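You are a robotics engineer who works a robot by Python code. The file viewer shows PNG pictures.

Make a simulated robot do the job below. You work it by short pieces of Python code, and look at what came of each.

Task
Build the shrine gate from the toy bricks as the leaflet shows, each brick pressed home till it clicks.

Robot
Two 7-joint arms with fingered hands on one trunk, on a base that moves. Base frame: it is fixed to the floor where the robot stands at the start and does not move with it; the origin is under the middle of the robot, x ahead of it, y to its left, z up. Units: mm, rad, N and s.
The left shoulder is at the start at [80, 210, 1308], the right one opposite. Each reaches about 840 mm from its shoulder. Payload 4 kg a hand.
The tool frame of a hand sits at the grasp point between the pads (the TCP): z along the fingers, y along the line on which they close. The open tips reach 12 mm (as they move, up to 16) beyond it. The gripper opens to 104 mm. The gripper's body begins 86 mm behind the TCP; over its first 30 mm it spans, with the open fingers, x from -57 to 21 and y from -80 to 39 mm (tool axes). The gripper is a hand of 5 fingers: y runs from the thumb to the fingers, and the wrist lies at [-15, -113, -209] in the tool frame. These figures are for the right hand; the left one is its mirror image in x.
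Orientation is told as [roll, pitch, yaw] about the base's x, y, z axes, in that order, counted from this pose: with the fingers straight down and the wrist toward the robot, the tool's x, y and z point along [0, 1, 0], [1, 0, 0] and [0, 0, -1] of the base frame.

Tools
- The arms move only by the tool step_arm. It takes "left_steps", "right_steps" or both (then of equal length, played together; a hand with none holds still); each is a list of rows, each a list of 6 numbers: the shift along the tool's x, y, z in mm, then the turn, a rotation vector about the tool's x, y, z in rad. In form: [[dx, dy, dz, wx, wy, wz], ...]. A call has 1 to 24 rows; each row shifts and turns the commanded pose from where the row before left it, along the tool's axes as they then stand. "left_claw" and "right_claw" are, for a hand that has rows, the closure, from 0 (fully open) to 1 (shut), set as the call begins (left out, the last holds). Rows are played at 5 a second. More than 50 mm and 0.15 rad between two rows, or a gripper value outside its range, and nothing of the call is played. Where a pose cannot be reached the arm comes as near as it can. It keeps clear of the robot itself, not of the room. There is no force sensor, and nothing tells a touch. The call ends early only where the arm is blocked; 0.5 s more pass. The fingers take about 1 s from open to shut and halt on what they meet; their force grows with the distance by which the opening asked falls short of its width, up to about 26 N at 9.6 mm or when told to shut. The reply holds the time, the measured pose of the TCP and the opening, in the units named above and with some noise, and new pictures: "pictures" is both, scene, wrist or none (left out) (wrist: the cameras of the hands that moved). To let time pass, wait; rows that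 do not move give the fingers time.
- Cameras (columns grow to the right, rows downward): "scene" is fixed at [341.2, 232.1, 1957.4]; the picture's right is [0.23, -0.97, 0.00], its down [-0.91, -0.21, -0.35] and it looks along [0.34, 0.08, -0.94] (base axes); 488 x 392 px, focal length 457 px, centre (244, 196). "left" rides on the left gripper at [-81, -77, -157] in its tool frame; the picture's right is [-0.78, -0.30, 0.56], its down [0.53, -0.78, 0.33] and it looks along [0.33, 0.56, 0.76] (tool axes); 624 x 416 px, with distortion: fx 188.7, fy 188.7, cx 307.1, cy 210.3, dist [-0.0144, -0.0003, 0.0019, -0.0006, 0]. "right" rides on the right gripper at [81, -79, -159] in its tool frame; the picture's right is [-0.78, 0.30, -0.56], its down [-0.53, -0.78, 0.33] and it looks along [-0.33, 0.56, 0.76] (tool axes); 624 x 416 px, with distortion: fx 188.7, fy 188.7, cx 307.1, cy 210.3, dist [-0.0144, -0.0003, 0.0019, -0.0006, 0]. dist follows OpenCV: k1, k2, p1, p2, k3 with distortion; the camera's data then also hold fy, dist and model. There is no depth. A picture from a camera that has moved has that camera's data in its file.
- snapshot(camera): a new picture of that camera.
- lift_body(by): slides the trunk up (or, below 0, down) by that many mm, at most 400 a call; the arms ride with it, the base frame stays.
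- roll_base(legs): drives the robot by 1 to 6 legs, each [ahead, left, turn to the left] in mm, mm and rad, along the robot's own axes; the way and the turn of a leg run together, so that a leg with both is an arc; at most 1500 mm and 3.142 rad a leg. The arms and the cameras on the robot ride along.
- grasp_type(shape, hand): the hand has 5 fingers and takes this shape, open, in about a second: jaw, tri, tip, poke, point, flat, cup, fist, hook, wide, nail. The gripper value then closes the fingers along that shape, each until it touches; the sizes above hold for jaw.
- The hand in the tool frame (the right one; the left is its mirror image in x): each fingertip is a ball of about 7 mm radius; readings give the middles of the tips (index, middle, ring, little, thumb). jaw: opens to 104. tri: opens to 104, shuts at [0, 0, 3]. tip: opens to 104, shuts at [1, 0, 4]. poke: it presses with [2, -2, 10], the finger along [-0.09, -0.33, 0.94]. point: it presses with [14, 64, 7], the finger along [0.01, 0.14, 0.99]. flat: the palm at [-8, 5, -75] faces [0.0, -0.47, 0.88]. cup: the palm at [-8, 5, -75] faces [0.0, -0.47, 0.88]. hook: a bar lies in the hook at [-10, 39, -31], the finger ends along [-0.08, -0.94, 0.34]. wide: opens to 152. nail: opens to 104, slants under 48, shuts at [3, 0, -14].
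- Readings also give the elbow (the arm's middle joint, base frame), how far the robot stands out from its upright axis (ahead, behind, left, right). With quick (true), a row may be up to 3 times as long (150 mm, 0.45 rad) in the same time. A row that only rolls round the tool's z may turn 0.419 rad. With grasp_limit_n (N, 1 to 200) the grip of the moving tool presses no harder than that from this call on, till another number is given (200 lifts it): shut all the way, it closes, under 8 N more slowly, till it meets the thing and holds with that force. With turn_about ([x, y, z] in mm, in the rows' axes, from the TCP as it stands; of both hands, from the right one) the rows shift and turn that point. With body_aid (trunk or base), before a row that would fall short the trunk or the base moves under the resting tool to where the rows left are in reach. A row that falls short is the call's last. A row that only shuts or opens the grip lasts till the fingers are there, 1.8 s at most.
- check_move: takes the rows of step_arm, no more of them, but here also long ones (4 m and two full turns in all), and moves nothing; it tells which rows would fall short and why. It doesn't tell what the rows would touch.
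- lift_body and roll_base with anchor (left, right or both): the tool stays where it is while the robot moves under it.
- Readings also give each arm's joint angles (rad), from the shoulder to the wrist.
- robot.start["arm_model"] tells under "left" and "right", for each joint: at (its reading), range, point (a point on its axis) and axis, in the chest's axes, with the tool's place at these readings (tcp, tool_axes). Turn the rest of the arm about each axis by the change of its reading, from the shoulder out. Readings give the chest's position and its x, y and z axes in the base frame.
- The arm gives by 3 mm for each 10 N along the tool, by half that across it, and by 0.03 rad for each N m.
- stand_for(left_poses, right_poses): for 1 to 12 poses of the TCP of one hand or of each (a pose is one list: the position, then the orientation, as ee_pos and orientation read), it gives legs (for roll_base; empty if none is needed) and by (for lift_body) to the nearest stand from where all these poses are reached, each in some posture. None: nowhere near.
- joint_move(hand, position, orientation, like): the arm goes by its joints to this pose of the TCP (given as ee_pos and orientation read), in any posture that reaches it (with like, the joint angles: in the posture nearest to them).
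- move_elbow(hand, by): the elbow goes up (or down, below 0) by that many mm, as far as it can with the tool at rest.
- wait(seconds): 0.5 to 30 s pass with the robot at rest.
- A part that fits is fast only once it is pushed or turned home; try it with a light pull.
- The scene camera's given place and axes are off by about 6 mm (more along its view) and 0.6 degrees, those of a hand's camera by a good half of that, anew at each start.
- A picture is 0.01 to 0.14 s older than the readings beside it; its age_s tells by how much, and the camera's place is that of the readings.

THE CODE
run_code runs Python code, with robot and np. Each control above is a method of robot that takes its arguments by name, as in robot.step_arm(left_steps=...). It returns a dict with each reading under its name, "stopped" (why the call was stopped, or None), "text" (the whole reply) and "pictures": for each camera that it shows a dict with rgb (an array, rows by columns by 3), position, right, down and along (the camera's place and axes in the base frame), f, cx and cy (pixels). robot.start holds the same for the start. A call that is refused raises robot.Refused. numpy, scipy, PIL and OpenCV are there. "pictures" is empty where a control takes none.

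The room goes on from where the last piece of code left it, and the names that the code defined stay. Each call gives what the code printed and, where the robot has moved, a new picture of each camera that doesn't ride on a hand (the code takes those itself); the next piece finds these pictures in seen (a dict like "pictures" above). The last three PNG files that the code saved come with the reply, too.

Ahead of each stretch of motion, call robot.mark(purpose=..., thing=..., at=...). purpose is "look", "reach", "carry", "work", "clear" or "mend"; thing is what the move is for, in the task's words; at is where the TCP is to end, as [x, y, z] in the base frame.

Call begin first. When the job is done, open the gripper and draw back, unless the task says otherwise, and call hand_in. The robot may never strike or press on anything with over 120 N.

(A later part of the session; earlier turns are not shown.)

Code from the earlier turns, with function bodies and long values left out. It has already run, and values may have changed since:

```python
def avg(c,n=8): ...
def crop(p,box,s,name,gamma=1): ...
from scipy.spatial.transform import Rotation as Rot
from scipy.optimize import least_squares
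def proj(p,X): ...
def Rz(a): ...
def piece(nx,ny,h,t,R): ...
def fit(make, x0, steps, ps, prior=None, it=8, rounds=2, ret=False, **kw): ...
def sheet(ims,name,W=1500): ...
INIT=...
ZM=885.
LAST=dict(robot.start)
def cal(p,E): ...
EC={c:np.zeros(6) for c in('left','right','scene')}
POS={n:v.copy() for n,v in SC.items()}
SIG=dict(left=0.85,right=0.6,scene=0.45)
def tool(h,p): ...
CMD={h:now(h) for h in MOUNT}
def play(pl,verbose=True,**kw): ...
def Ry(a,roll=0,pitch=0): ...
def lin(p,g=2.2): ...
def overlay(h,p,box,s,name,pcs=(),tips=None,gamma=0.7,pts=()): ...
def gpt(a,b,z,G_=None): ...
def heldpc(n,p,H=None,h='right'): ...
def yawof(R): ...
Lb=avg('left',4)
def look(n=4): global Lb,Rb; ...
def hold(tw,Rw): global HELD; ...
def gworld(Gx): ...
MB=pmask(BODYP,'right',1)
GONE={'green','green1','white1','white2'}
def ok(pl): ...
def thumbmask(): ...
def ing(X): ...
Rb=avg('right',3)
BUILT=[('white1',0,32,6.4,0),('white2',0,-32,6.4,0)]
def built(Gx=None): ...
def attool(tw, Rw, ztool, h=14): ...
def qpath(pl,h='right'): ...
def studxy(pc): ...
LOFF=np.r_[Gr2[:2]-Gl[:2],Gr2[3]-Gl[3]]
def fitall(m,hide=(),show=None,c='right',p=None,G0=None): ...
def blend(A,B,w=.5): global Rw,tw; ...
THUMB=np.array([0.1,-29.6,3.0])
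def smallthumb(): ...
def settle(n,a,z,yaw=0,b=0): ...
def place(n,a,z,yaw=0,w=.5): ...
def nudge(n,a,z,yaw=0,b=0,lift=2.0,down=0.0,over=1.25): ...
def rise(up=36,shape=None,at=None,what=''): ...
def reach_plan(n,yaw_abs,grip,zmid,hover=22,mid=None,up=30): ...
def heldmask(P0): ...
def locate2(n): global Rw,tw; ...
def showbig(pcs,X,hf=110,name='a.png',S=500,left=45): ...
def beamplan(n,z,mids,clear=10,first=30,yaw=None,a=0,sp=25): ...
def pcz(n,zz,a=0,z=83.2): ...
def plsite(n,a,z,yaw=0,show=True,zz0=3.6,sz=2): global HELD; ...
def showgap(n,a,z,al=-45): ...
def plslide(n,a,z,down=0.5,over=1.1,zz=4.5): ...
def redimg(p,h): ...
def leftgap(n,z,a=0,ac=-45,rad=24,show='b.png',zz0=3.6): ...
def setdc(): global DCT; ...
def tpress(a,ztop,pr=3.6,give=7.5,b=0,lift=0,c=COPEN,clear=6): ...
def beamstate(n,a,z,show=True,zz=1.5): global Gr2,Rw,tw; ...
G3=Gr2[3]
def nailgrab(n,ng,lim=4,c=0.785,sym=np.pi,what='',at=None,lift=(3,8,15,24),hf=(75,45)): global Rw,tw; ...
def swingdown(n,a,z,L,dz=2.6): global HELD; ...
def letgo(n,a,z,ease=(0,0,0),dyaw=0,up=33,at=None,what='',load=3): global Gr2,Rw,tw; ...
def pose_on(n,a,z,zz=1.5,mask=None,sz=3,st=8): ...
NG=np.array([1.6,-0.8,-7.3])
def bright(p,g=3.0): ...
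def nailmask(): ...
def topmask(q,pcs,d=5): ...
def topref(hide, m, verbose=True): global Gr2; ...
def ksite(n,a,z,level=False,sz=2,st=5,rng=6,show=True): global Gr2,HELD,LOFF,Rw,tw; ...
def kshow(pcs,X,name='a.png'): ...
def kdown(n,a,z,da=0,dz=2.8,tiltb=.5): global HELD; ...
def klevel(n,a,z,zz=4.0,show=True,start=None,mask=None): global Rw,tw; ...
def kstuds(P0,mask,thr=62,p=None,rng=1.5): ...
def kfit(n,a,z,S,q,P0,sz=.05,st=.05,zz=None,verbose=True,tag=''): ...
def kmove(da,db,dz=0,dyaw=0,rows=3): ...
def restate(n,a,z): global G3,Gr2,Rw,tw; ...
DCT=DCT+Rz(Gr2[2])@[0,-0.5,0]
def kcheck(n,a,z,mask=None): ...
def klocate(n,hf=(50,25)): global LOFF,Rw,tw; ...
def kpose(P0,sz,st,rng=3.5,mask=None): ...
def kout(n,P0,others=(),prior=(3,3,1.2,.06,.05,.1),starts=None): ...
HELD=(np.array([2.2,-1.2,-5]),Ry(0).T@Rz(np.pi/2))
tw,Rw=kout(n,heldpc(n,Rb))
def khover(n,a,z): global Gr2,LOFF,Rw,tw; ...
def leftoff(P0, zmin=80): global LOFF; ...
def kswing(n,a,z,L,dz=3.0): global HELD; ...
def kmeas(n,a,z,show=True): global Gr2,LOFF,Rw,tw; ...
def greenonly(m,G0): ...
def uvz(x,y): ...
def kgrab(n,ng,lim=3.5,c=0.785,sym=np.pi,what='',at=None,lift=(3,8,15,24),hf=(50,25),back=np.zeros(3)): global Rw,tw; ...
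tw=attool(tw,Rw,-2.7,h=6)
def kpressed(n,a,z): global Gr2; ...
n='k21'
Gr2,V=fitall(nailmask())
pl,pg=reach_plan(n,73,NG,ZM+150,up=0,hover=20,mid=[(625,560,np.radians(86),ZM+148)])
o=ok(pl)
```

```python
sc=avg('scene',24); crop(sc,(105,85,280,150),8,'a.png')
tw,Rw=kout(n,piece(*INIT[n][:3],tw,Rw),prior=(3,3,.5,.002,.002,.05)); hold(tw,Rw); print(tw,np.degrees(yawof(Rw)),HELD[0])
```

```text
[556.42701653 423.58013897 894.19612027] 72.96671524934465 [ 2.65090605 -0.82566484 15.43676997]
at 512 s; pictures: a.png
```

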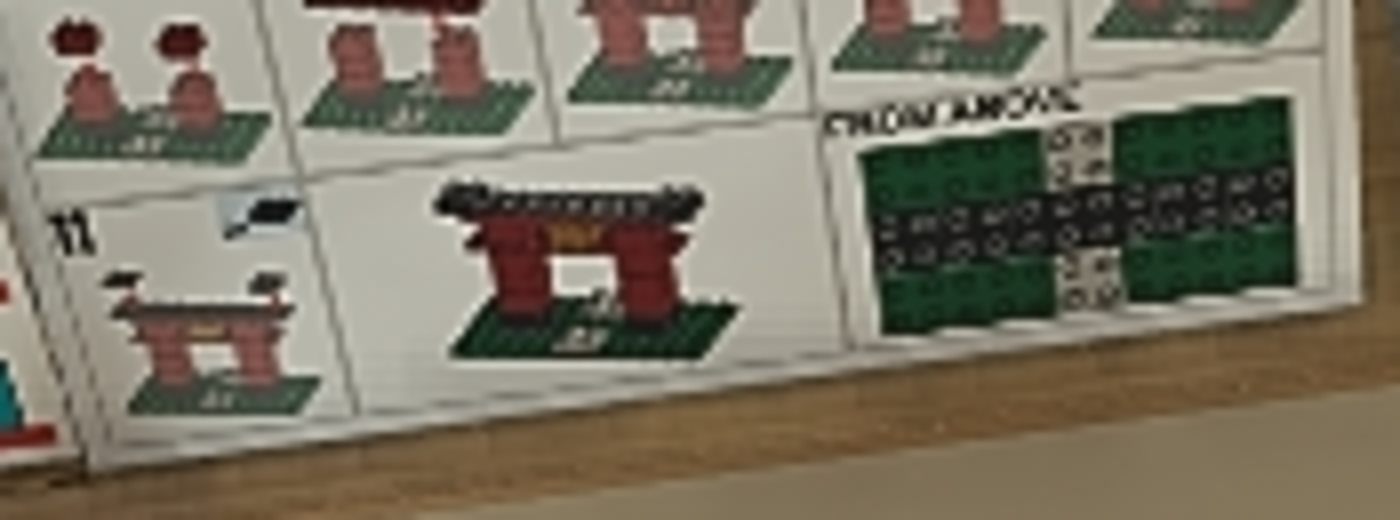

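```python
NG=np.array([1.6,-0.8,-7.0])
kgrab(n,NG,lim=3,sym=np.pi/2,what='black 2x2 plate',at=gpt(-80,0,ZM+121.6-4,Gr2),hf=(36,20))
```

```text
["right joints allow a turn about the tool's z of: [6.283, -0.873]"]
[[0.9, 27.8, -14.9], [-9.3, -4.0, -46.9], [-24.6, -6.9, -55.0], [-36.6, -8.7, -62.0], [0.3, -27.6, -15.6]] [557.6 426.9 886.7]
in tool [ 2.21 -0.6  -5.34]
down 1.2
t513.8 right at [558.54 424.99 889.03] rpy [-0.14 -0.17 73.08] err [ 1.44 -2.03  3.52] [ 0.13 -0.18  0.07] w 29.8 q [-1.11  0.86  2.15  1.96 -0.04 -1.43 -1.61]
["right joints allow a turn about the tool's z of: [6.283, -0.873]"]
[[1.9, 21.4, -13.6], [-9.4, -4.3, -48.3], [-24.9, -7.4, -55.8], [-36.0, -7.8, -62.8], [1.6, -22.8, -14.8]]
t515.8 right at [557.14 427.07 908.34] rpy [ 0.01  0.11 73.31] err [ 0.04  0.04 -1.16] [-0.1   0.04  0.29] w 26.3 q [-1.1   0.88  2.1   2.02 -0.08 -1.48 -1.57]
["right joints allow a turn about the tool's z of: [6.283, -1.571]"]
[[1.7, 19.3, -13.8], [-9.3, -3.8, -53.8], [-24.9, -5.8, -59.6], [-35.8, -6.4, -66.2], [2.5, -22.4, -15.1]]
[556.25 427.53 911.41] 73.68 tilt in tool x,y [ 3.1 -0.4] in tool [ 0.99  0.18 -3.07]
tips in piece [array([19.2,  0. , 10.6]), array([-22.5,   1. ,  12.2])]
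at 516 s; pictures: scene, a.png
```

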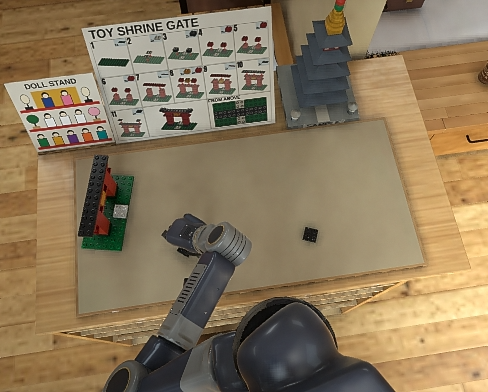

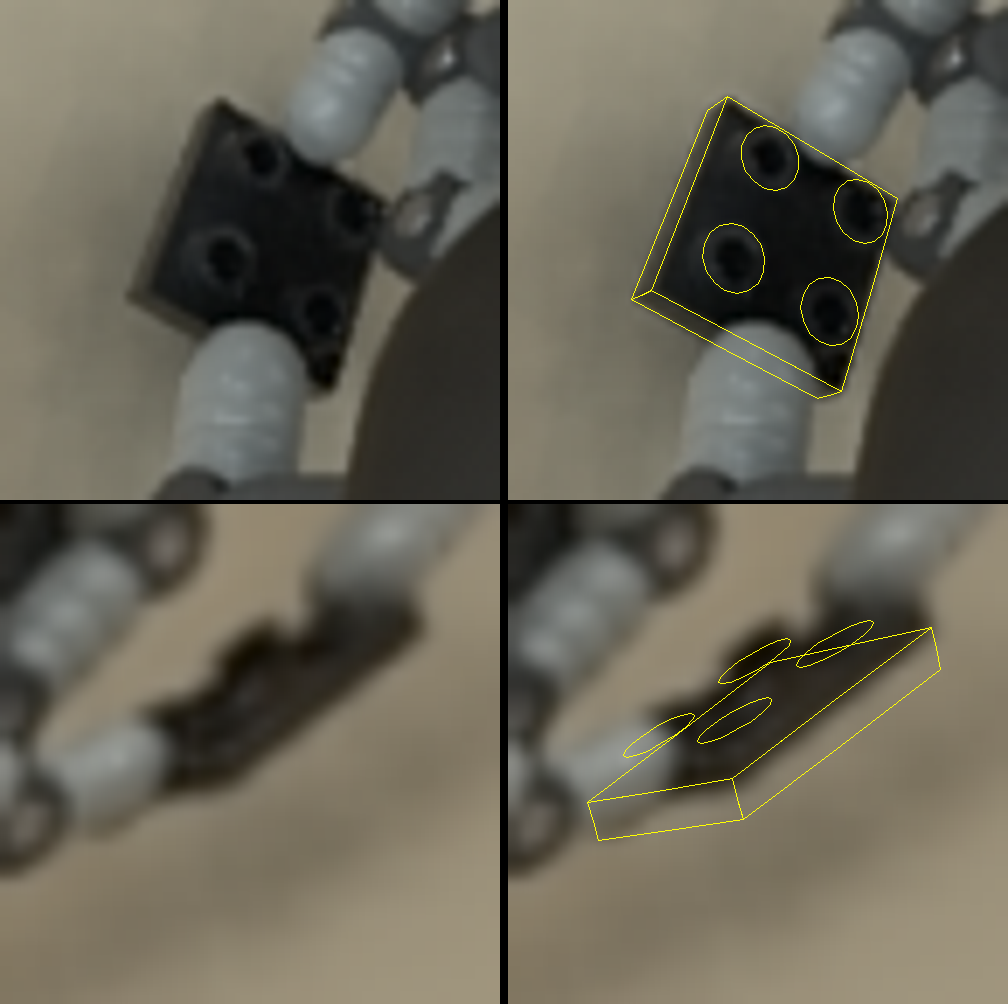

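```python
tw=attool(tw,Rw,-4.3,h=6); hold(tw,Rw)
pl,hv=beamplan(n,121.6,[(552,470,95,80),(538,560,148,92)],clear=9,sp=36,a=-80)
o=ok(pl); print(o,len(pl['right']),hv); qpath(pl)
if o.startswith('every'):
    r=play(pl); print(r['right_fingertips']); khover(n,-80,121.6)
```

```text
every row is in reach 11 [ 529.14795805  630.09970264 1027.21109099]
min q2 0.84  min margin 0.45  max err 0.0 [-0.95  1.36  1.63  1.58 -0.71 -1.47 -1.52]
t518.6 right at [ 529.33  629.28 1026.86] rpy [ 0.15 -0.2  98.53] err [ 0.18 -0.81 -0.36] [ 0.17  0.17 -0.09] w 26.2 q [-0.94  1.14  1.41  1.6  -0.5  -1.6  -1.34]
["right joints allow a turn about the tool's z of: [3.491, -2.269]"]
[[2.2, 20.0, -12.9], [-9.3, -3.8, -53.8], [-24.9, -5.8, -59.6], [-35.8, -6.4, -66.2], [2.5, -22.4, -15.1]]
green [605.561 638.784   0.16    0.056] | outline [ 2.17  2.06 13.25] yaw -1.65 tilt a,b [-8.8  1.9] in tool [ 1.06 -0.69 -3.46] hand [-76.77   2.75 131.39]
studs [ 1.45  1.92 13.12] yaw 0.29 tilt a,b [-6.5  2.9] res [-0.   0.   0.1  0.  -0.  -0.1]
at 519 s; pictures: scene, a.png
```

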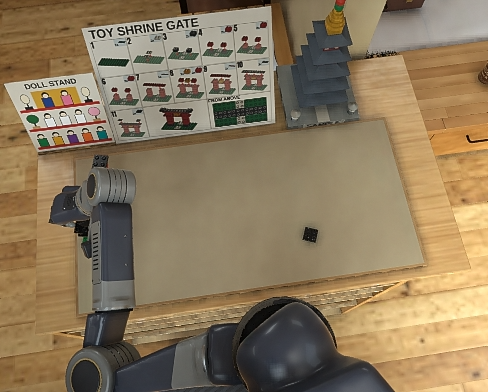

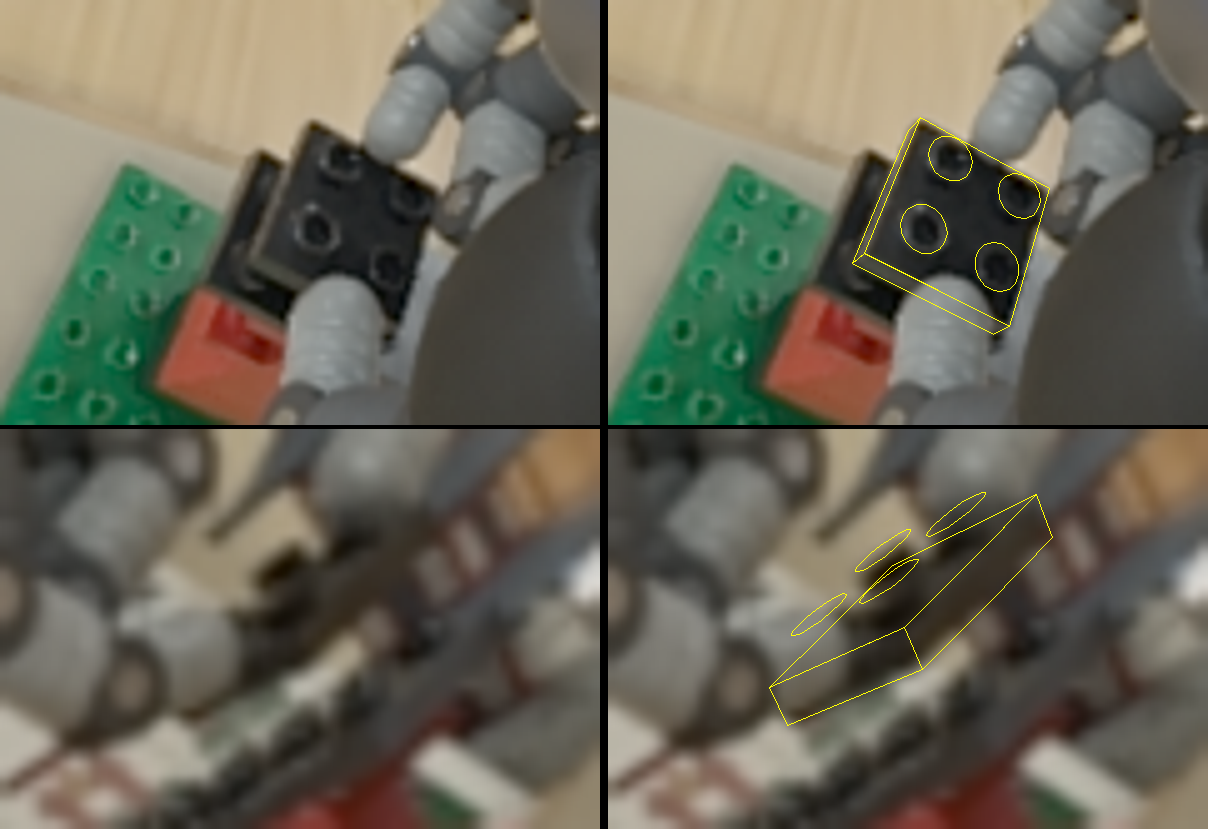

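```python
P0=heldpc(n,Rb); S,q=kstuds(P0,MB); B=kfit(n,-80,121.6,S,q,P0,sz=1,st=4,verbose=False); blend((tw,Rw),B,.5)
Rw=Rot.from_rotvec(Rz(Gr2[2])@[np.radians(2.4),0,0]).as_matrix()@Rw; tw=tw+Rz(Gr2[2])@[0,-1.0,0]
kswing(n,-80,121.6,13,dz=2.8); kmeas(n,-80,121.6)
```

```text
t519.7 right at [ 530.44  628.98 1017.24] rpy [-0.17 -0.07 99.36] err [ 2.16 -0.01  0.36] [ 0.1  -0.15 -0.11] w 26.2 q [-0.94  1.12  1.42  1.59 -0.48 -1.59 -1.36]
["right joints allow a turn about the tool's z of: [3.491, -2.269]"]
[[2.2, 20.0, -12.9], [-9.3, -3.8, -53.8], [-24.9, -5.8, -59.6], [-35.8, -6.4, -66.2], [2.5, -22.4, -15.1]]
outline level 4.5 [2.4  0.79 4.49] yaw 1.25 | free [3.14 1.78 3.1 ] yaw -0.08 tilt [-3.1  1. ]
3 studs level 4.5 [2.41 1.37 4.5 ] yaw -1.83 tilt a,b [-0. -0.] res [-0.   0.5  0.9 -0.4 -1.3 -0. ]
        free [4.9  6.04 3.64] yaw -0.36 tilt a,b [ -6.1 -17.9] res [-0.1  0.2  0.2  0.  -0.1 -0.2]
blend: if 4.5 [2.4  1.07] if 3.3 [3.03 1.72] yaw -0.29
green [605.789 639.676   0.158  -1.118] in tool [ 1.49 -0.22 -3.15] hand [-76.1    1.3  122.94]
at 520 s; pictures: scene, a.png
```

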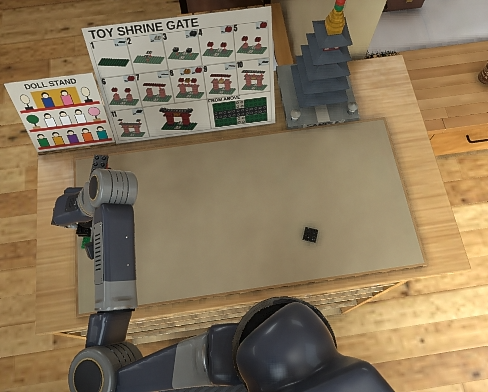

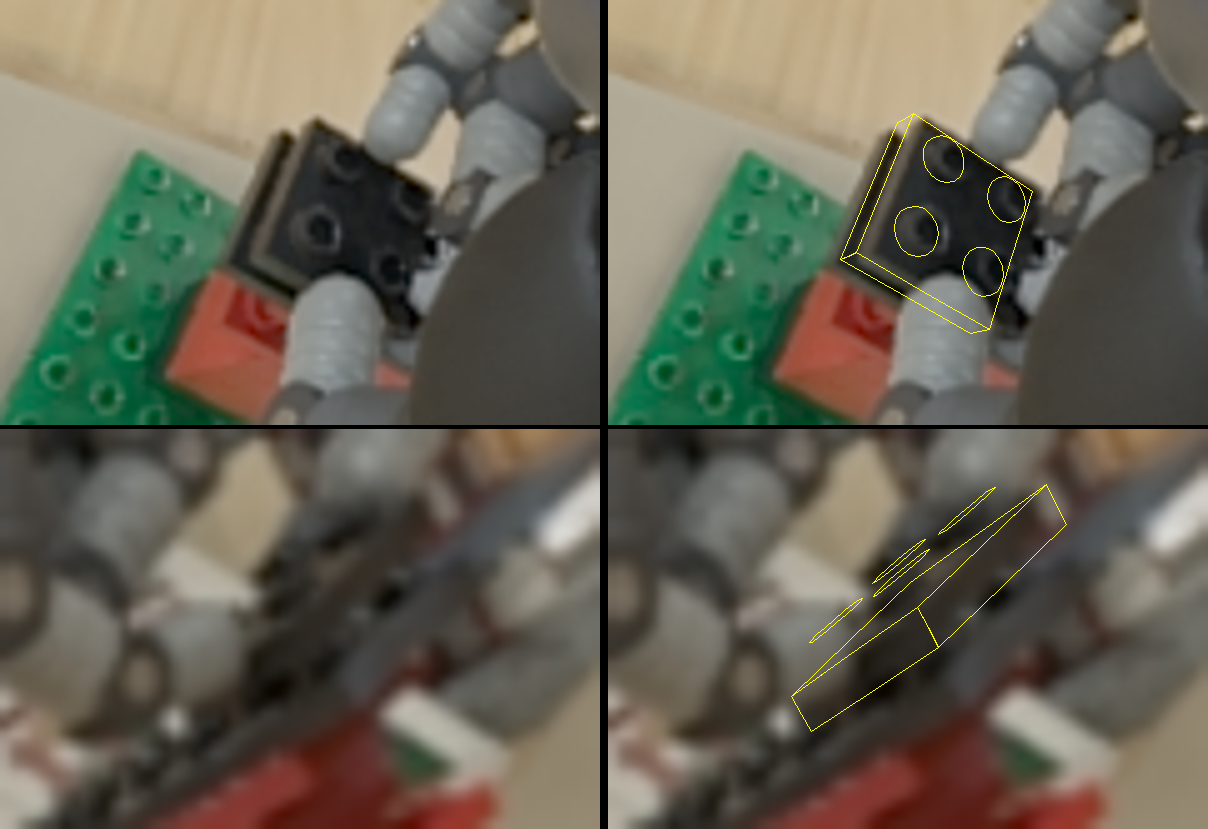

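```python
kmove(-2.6,-1.0,-0.9,dyaw=-0.3); kmeas(n,-80,121.6)
```

```text
t520.7 right at [ 528.44  627.09 1016.86] rpy [-0.13 -0.13 99.34] err [ 2.57 -0.49  0.88] [ 0.15 -0.11  0.17] w 26.7 q [-0.95  1.12  1.42  1.61 -0.47 -1.6  -1.36]
["right joints allow a turn about the tool's z of: [3.665, -2.269]"]
[[2.2, 19.5, -13.9], [-9.3, -3.8, -53.8], [-24.9, -5.8, -59.6], [-35.8, -6.4, -66.2], [2.5, -22.4, -15.1]]
outline level 4.5 [-1.15 -0.84  4.48] yaw -0.48 | free [-0.63 -0.21  3.35] yaw -0.90 tilt [-1.5  1.4]
3 studs level 4.5 [-1.67 -0.77  4.5 ] yaw -0.12 tilt a,b [-0.  0.] res [-2.  -4.2  0.2  0.1  0.1  0.5]
        free [-5.26 -6.9  14.79] yaw -2.11 tilt a,b [-4.9  4.3] res [-0.4 -3.4  0.1  0.1  0.1  0.2]
blend: if 4.5 [-1.41 -0.81] if 3.3 [-0.79 -0.16] yaw -0.30
green [606.446 640.163   0.162  -0.747] in tool [ 2.31 -0.48 -3.9 ] hand [-79.09  -0.31 122.2 ]
at 521 s; pictures: scene, a.png
```

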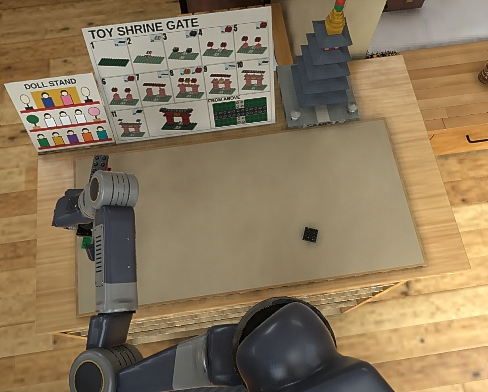

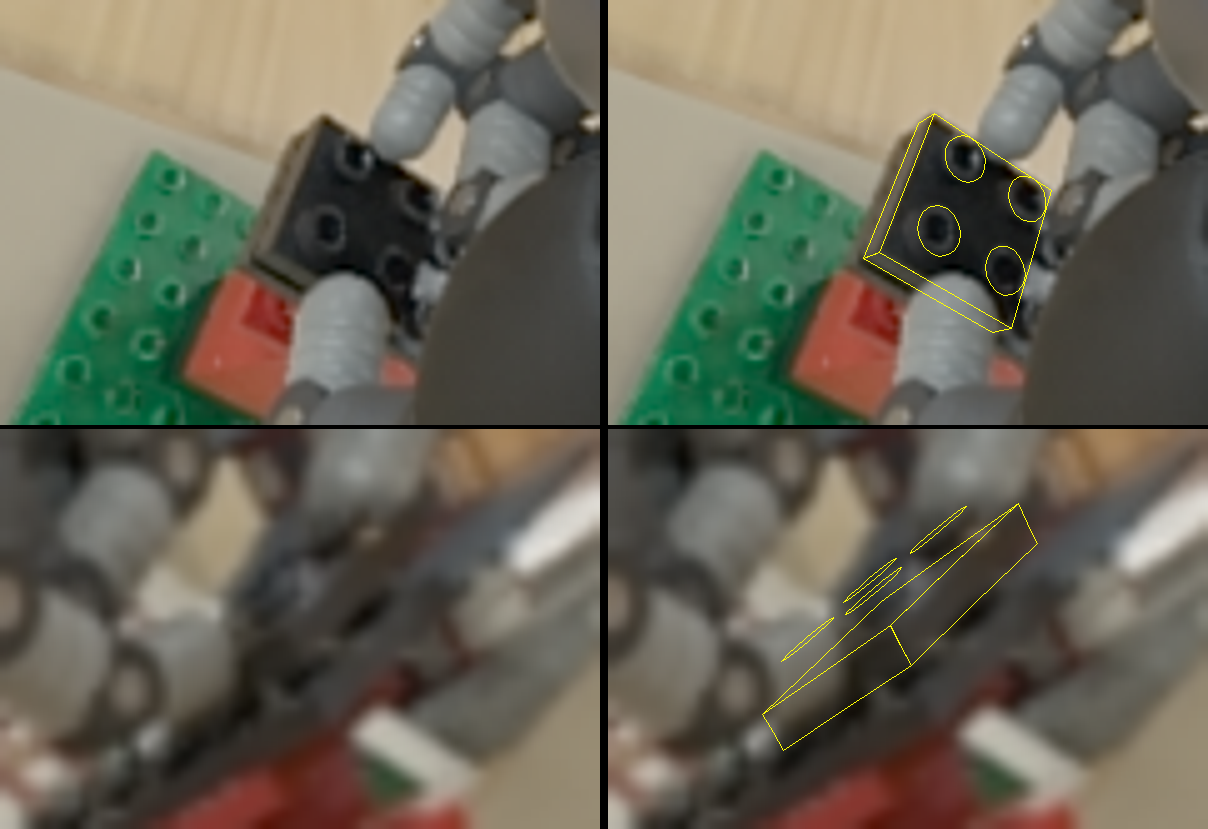

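```python
kmove(1.1,0.7,-1.0,dyaw=0.3); kmeas(n,-80,121.6)
```

```text
t521.6 right at [ 529.12  626.59 1016.05] rpy [-0.16 -0.1  99.41] err [ 2.28 -1.86  1.07] [ 0.12 -0.14 -0.06] w 26.7 q [-0.94  1.11  1.42  1.6  -0.47 -1.59 -1.36]
["right joints allow a turn about the tool's z of: [3.665, -2.269]"]
[[2.2, 19.5, -13.9], [-9.3, -3.8, -53.8], [-24.9, -5.8, -59.6], [-35.8, -6.4, -66.2], [2.5, -22.4, -15.1]]
outline level 4.5 [-0.22 -0.83  4.47] yaw -0.07 | free [1.04 0.74 2.01] yaw -0.32 tilt [-1.9 -1.4]
3 studs level 4.5 [1.83 0.81 4.5 ] yaw 0.97 tilt a,b [-0. -0.] res [-0.5 -0.   3.3 -0.  -0.1  0. ]
        free [4.46 1.91 5.42] yaw -2.25 tilt a,b [-15.3  -6.7] res [-0.4 -0.1  1.6 -0.  -0.1  0.1]
blend: if 4.5 [-0.24 -0.84] if 3.3 [ 0.39 -0.19] yaw -0.07
green [605.878 638.937   0.16   -0.838] in tool [ 2.47 -0.88 -4.6 ] hand [-77.75   0.07 121.48]
at 522 s; pictures: scene, a.png
```

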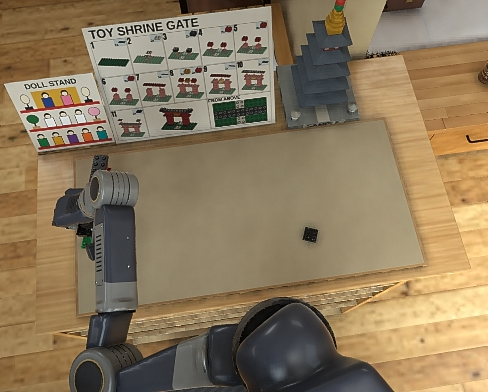

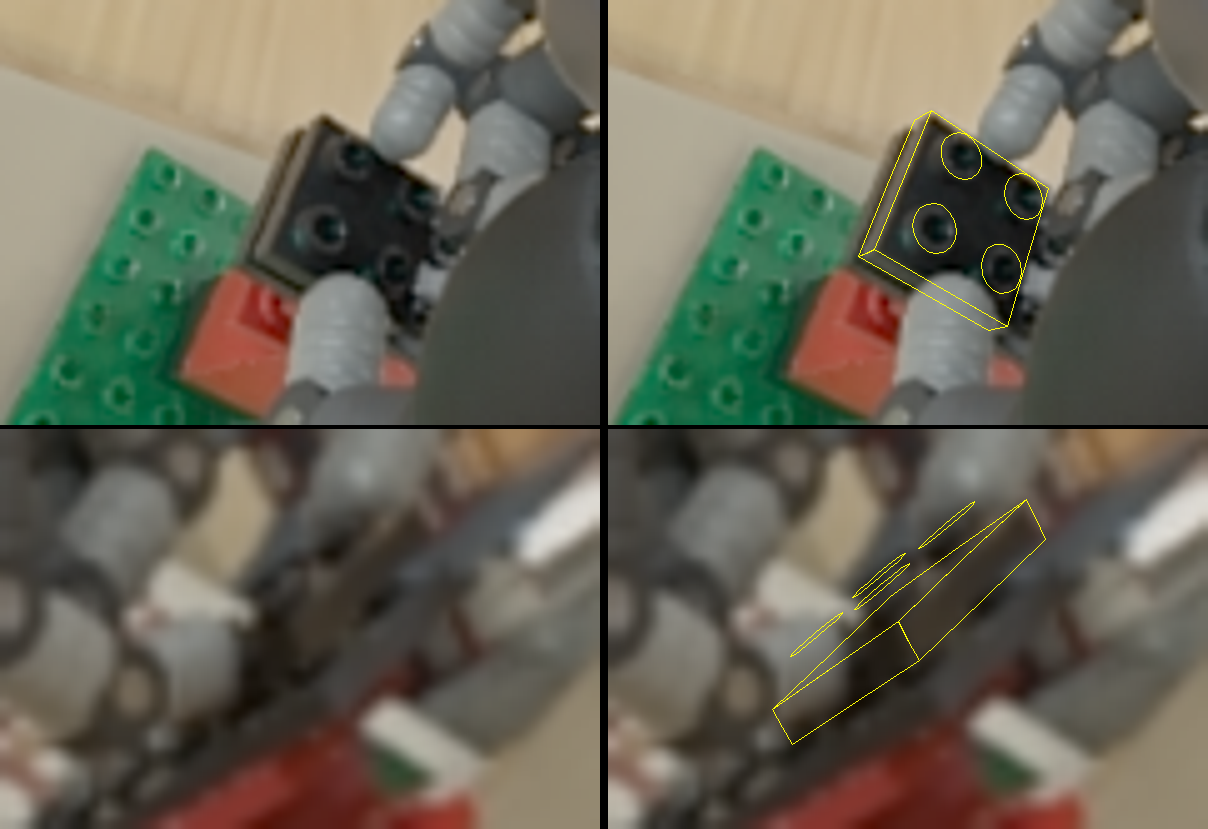

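```python
letgo(n,-80,121.6,at=gpt(-80,0,ZM+121.6+6.4+7,Gr2)-Ry(Gr2[2]+np.pi/2)@THUMB,what='press the black 2x2 plate home',up=34,load=2)
```

```text
t524.1 right at [ 528.09  629.03 1049.95] rpy [-0.17 -0.16 99.3 ] err [1.26 0.57 0.97] [ 0.18 -0.14 -0.17] w 41.4 q [-0.93  1.18  1.37  1.62 -0.54 -1.66 -1.35]
["right joints allow a turn about the tool's z of: [3.665, -2.269]"]
[[1.1, 28.2, -14.0], [-9.6, -4.1, -47.2], [-24.8, -7.1, -55.8], [-37.6, -8.8, -61.4], [0.9, -30.0, -14.9]]
topref: only 0 studs
3 studs; level 4.5 [-0.44 -0.36  4.5 ] yaw -0.05 tilt a,b [0. 0.] res [-0.3  0.1  0.1 -0.1  0.1  0. ]
         level 3.3 [0.06 0.15 3.3 ] yaw -0.06 tilt a,b [0. 0.] res [-0.2  0.1  0.1 -0.   0.1 -0. ]
         outline 3.5 [0.07 0.06 3.51] yaw 0.40 green [604.897 640.907   0.163  -0.457]
at 525 s; pictures: scene, a.png
```

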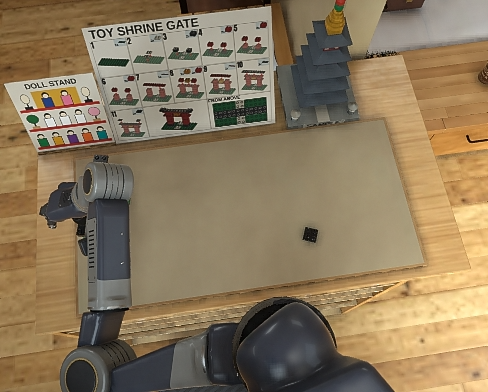

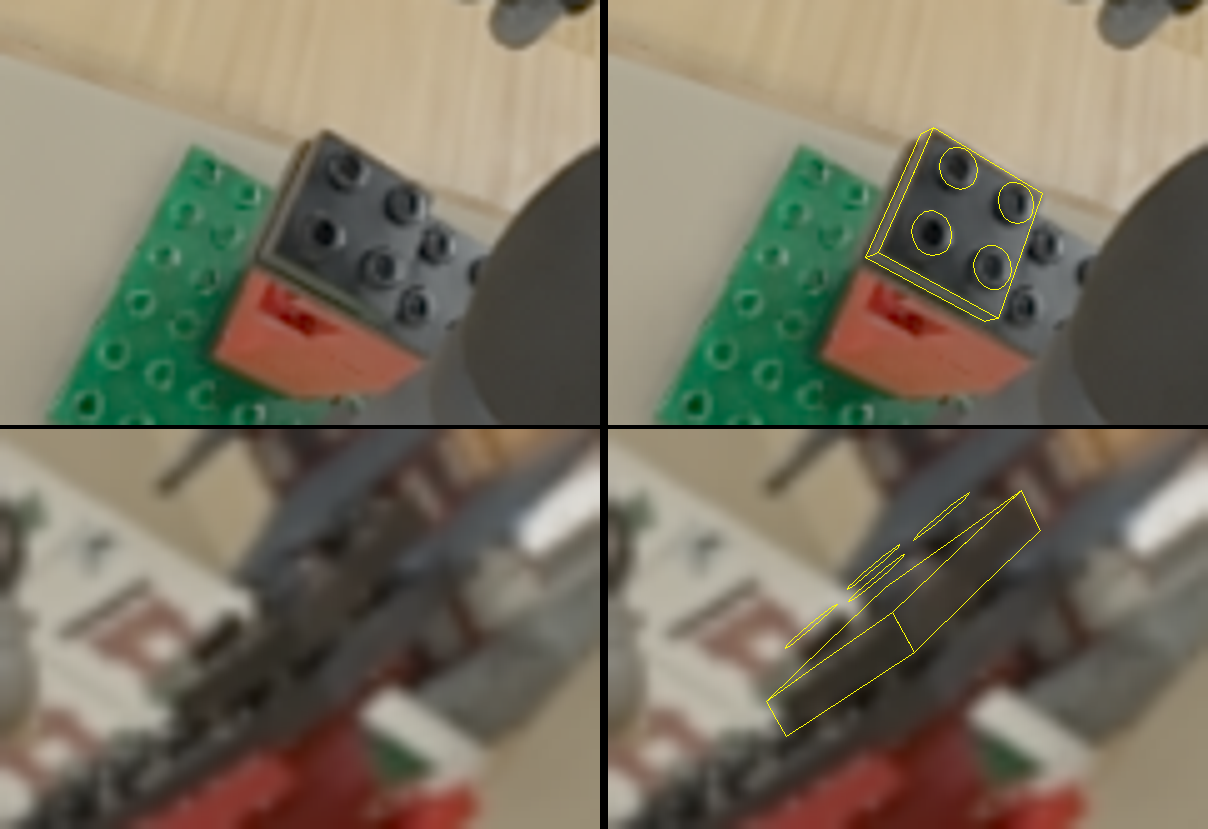

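```python
r=tpress(-79.3,128.0,pr=3.6,give=6,b=-0.7); kpressed(n,-80,121.6)
```

```text
t527.1 right at [ 519.51  655.97 1034.02] rpy [-0.16  0.52 99.21] err [-1.29  0.01  8.68] [-0.49 -0.24 -0.26] w 54.2 q [-0.94  1.16  1.36  1.51 -0.52 -1.56 -1.28]
["right joints allow a turn about the tool's z of: [3.142, -1.92]"]
[[8.4, 29.7, 3.5], [-8.9, 29.2, 4.2], [-24.8, -8.2, -54.9], [-35.8, -7.9, -62.0], [1.6, -40.7, 3.3]]
topref: only 0 studs
[605.093 639.356   0.161  -1.854] thumb [-83.83 -13.61 135.85] over the seated top 7.8 give 7.6
at 528 s; pictures: scene, a.png
```

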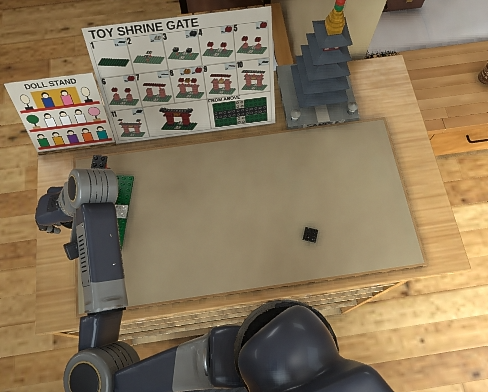

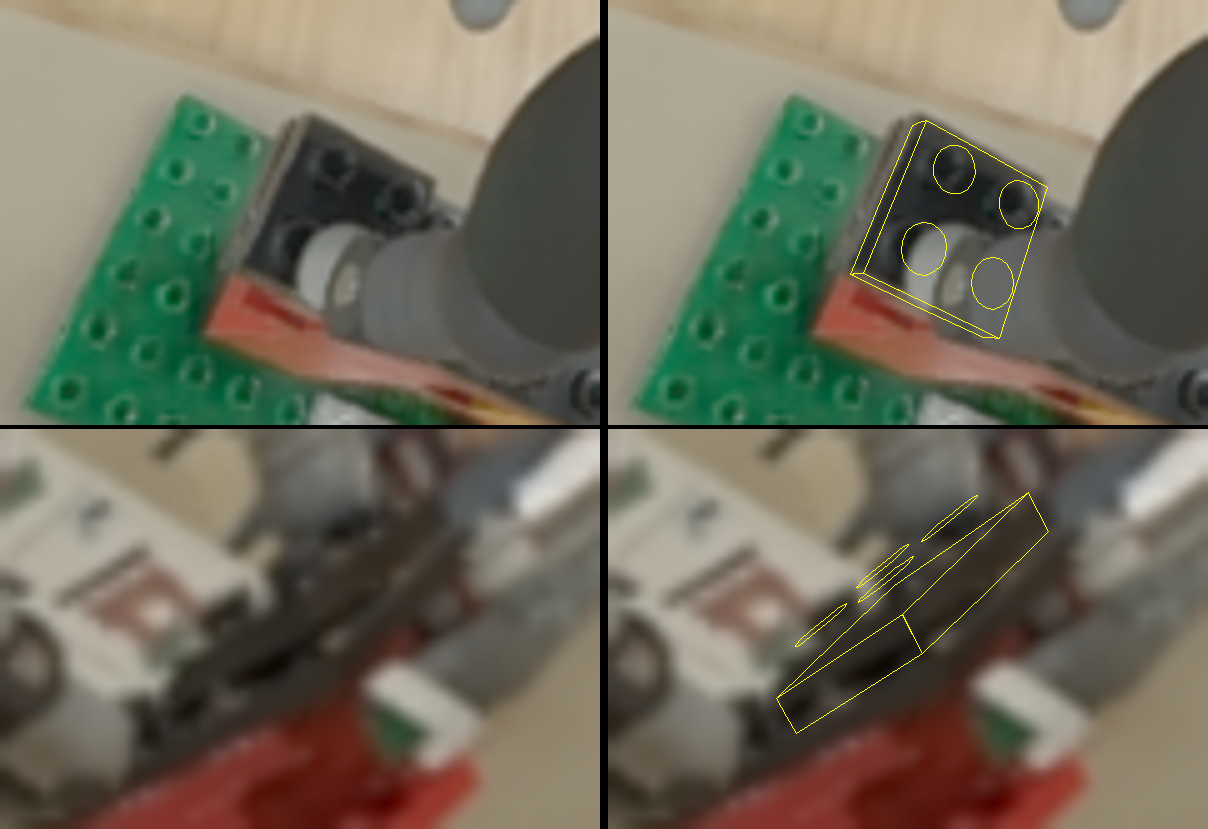

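```python
robot.mark(purpose='mend',thing='black 2x2 plate, rolled on its studs',at=(gpt(-80,4,ZM+121.6+6.4+7,Gr2)-Ry(Gr2[2]+np.pi/2)@THUMB).round().tolist())
p,R=CMD['right']
r=play({'right':[(p+[0,0,z],R) for z in (4,9,16,24)]}); print(r['right_fingertips'])
look(16); mk=lambda zz:piece(*INIT[n][:3],gpt(-80,0,ZM+Gr2[3]+121.6+zz,Gr2),Rz(Gr2[2]))
Gr2,V=fitall(thumbmask(),[mk(2)]); print(Gr2.round(3),V.rms); setdc(); G3=Gr2[3]; print(DCT)
t,R=tool('right',Rb); print('thumb',ing(t+R@np.array(r['right_fingertips'][4])))
p=dict(Lb); u=proj(cal(p,EC['left']),gpt(-60,0,ZM+118,Gr2)).round().astype(int); box=(u[0]-40,u[1]-30,u[0]+40,u[1]+22)
u=proj(cal(Rb,EC['right']),mk(0)['t']).round().astype(int); bx=(u[0]-40,u[1]-32,u[0]+40,u[1]+30)
sheet([overlay('left',p,box,14,None,[],gamma=.5),overlay('right',Rb,bx,7,None,[],gamma=.5),overlay('right',Rb,bx,7,None,[mk(0),built()[-3]|{'col':(0,255,255)}],gamma=.5)],'a.png',W=1140)
```

```text
t529.3 right at [ 523.28  655.5  1050.24] rpy [-0.22 -0.17 99.4 ] err [ 2.48 -0.46  0.91] [ 0.21 -0.19 -0.07] w 41.3 q [-0.93  1.2   1.35  1.53 -0.55 -1.59 -1.28]
["right joints allow a turn about the tool's z of: [2.967, -1.92]"]
[[8.4, 29.7, 3.5], [-8.9, 29.2, 4.2], [-25.2, -6.8, -54.9], [-35.8, -7.9, -62.0], [-1.3, -28.2, 2.8]]
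[606.967 641.801   0.151  -0.463] 4.4161239296929145
[-2.48374446  0.45576067 -0.90644452]
thumb [-78.99  -2.07 152.42]
at 529 s; pictures: scene, a.png
```

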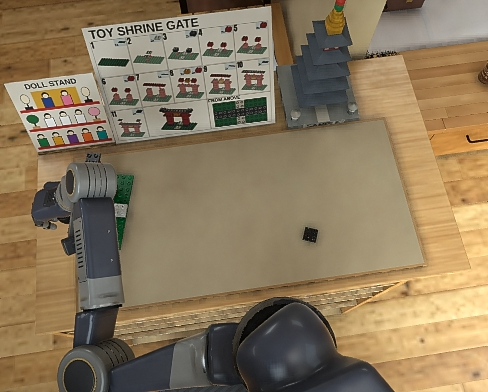

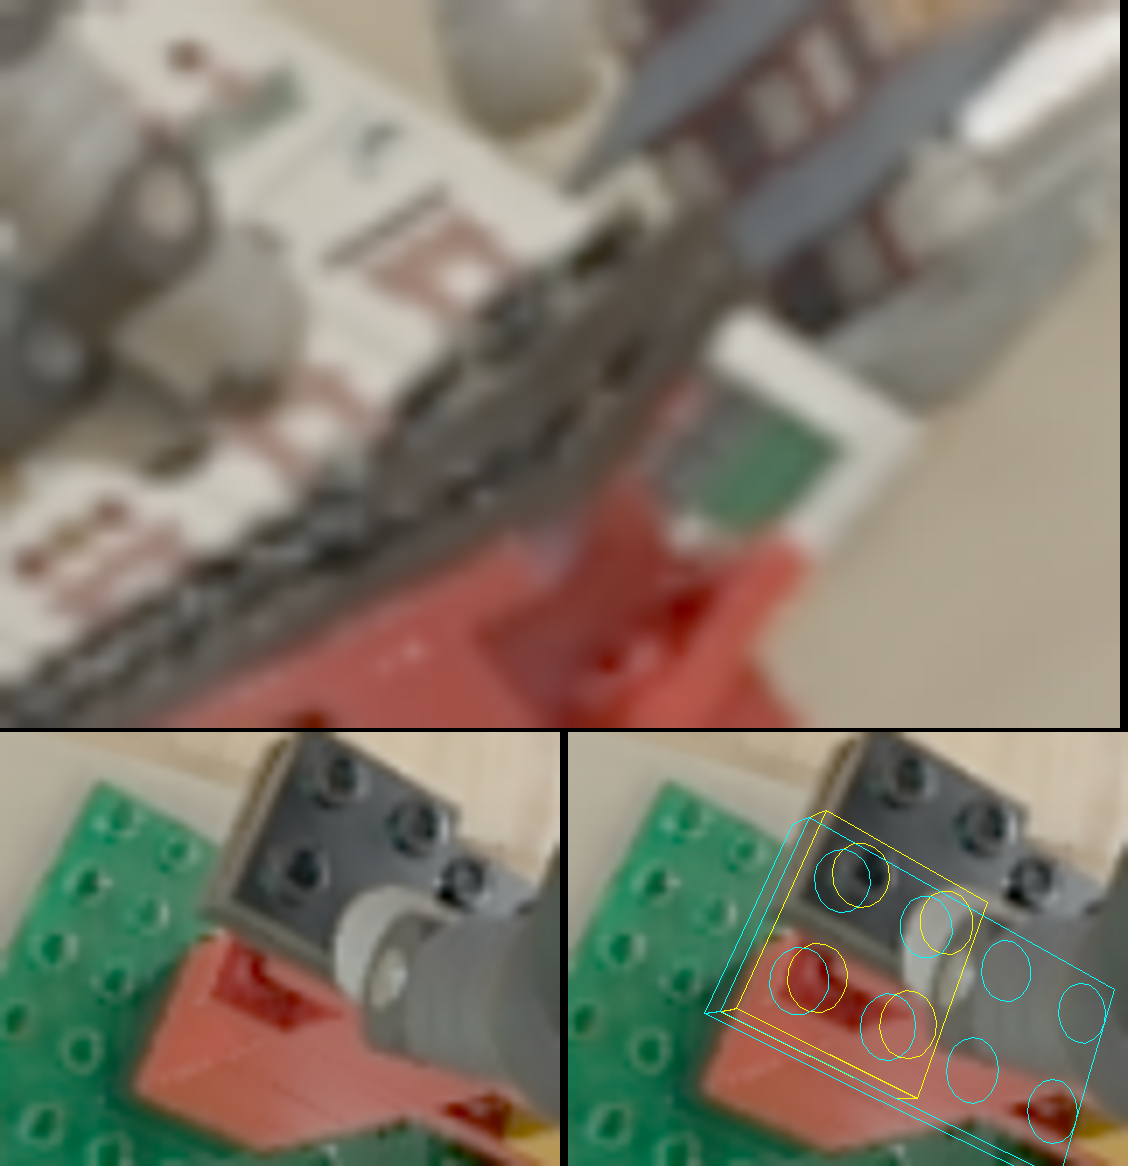

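```python
overlay('right',Rb,(195,160,375,340),6.5,'b.png',[],gamma=.6)
p=dict(Lb); u=proj(cal(p,EC['left']),gpt(0,0,ZM+60,Gr2)).round().astype(int); box=(u[0]-70,u[1]-65,u[0]+80,u[1]+60)
overlay('left',p,box,8,'a.png',[],gamma=.6)
sc=avg('scene',10); crop(sc,(40,130,160,280),7,'c.png',gamma=.7)
```

```text
at 529 s; pictures: b.png, a.png, c.png
```

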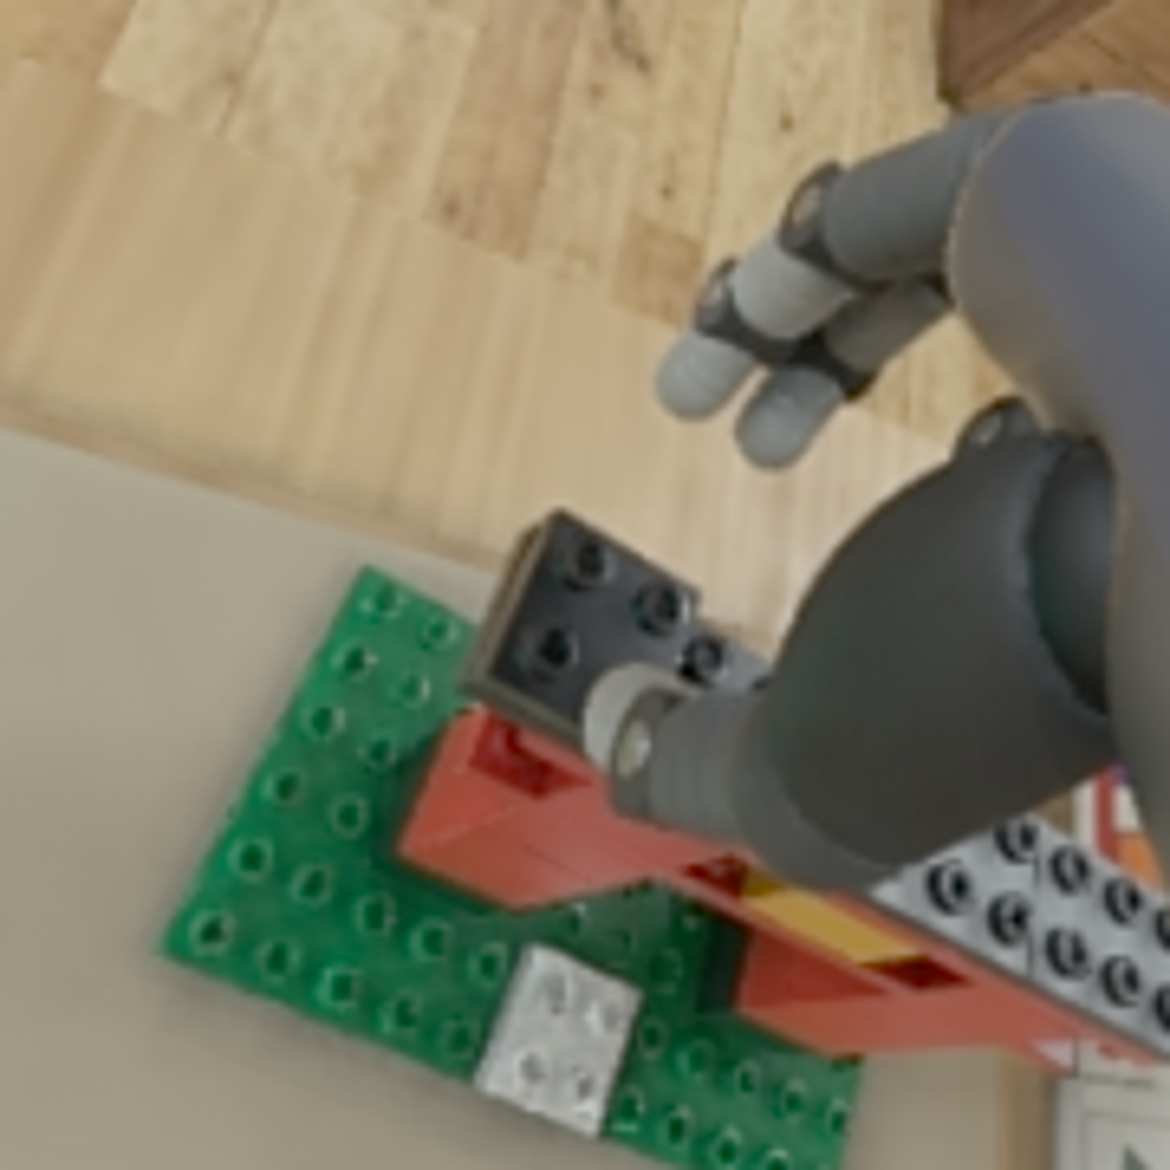

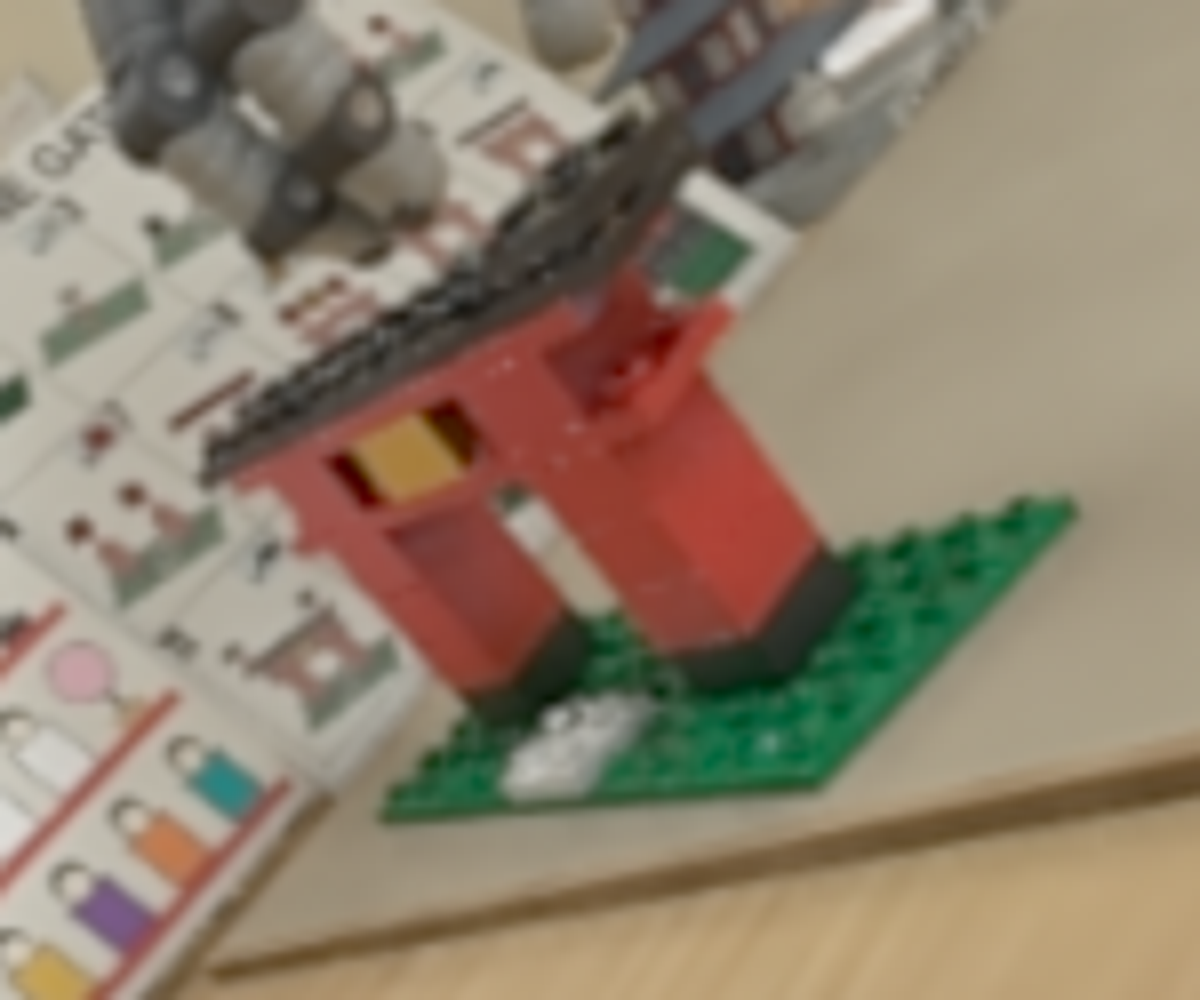

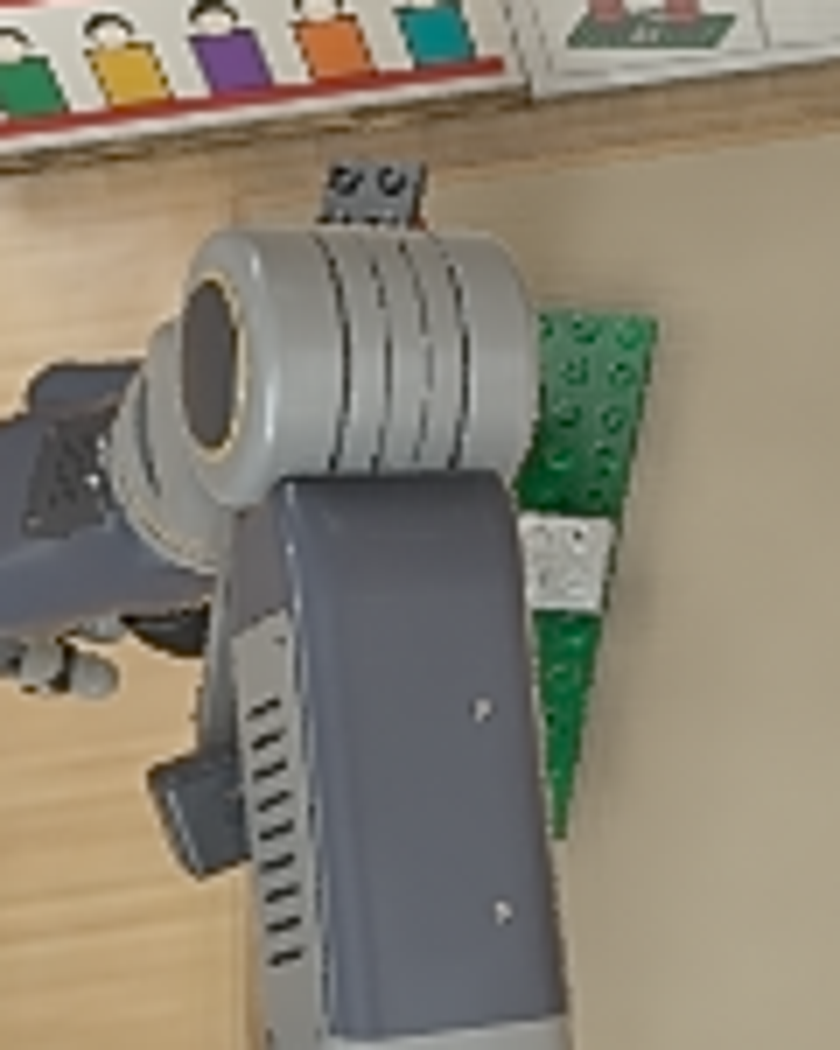

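```python
def leaned(Gx,zj,th,side=1):
    Rr=Rot.from_rotvec(Rz(Gx[2])@[-th,0,0]).as_matrix(); h=gpt(0,16*side,ZM+Gx[3]+zj,Gx); out=[]
    for B_,pc in zip(BUILT,built(Gx)):
        out.append(piece(pc['nx'],pc['ny'],pc['h'],h+Rr@(pc['t']-h),Rr@pc['R']) if B_[3]>=zj-.1 and not B_[0].startswith('white') else pc)
    return out
def leanfit(zj,th0,hide=(),show=None,useleft=False,G0=None):
    G0=Gr2 if G0 is None else G0; q=cal(lin(Rb,1.4),EC['right']); m=thumbmask()|topmask(q,hide,7)
    B0=built(G0); idx=sorted(range(len(B0)),key=lambda i:(round(B0[i]['t'][2]),-np.linalg.norm(B0[i]['t'][:2]-q['position'][:2])))
    def mk(v,i): B=leaned(v[:4],zj,v[4]); return [gworld(v[:4])]+[B[j] for j in idx],None
    x0=np.r_[G0[:3],-.8,th0]
    x,sd,V=fit(mk,x0,[.3,.3,.004,.3,.004],[(q,dict(mask=m,sig=SIG['right']))],prior=(x0,[3,3,.05,1,.1]),pad=3,sc=12,ss=4,rounds=2)
    if show: sheet([V[0].show(3)],show)
    return x,V[0]
G0=np.array([605.5,640.2,.16,-.8])
for zj,th in ((6.4,.125),(25.6,.15),(44.8,.18)):
    hp=leaned(G0,zj,th)[-3]; hp=piece(2,2,9,hp['t']+hp['R']@[-16,0,6.4],hp['R'])
    x,V=leanfit(zj,th,[hp],show='b.png' if zj<10 else None,G0=G0); print(zj,x.round(3),'deg %.1f'%np.degrees(x[4]),'cost %.3f'%(V.cost/V.n))
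    if zj<10: XL=x
Gr2=XL[:4]; Bl=leaned(Gr2,6.4,XL[4])
p=dict(Lb); p['position']=p['position']+LOFF; u=proj(cal(p,EC['left']),gpt(0,0,ZM+60,Gr2)).round().astype(int); box=(u[0]-70,u[1]-65,u[0]+80,u[1]+60)
overlay('left',p,box,8,'a.png',[Bl[3],Bl[2],Bl[9],Bl[-3],gworld(Gr2)|{'col':(0,255,255)}],gamma=.6)
```

```text
6.4 [608.275 642.569   0.146  -0.994   0.127] deg 7.3 cost 0.237
25.6 [607.81  642.618   0.149  -0.603   0.168] deg 9.6 cost 0.254
44.8 [607.947 642.581   0.147  -0.959   0.228] deg 13.1 cost 0.256
at 529 s; pictures: b.png, a.png
```

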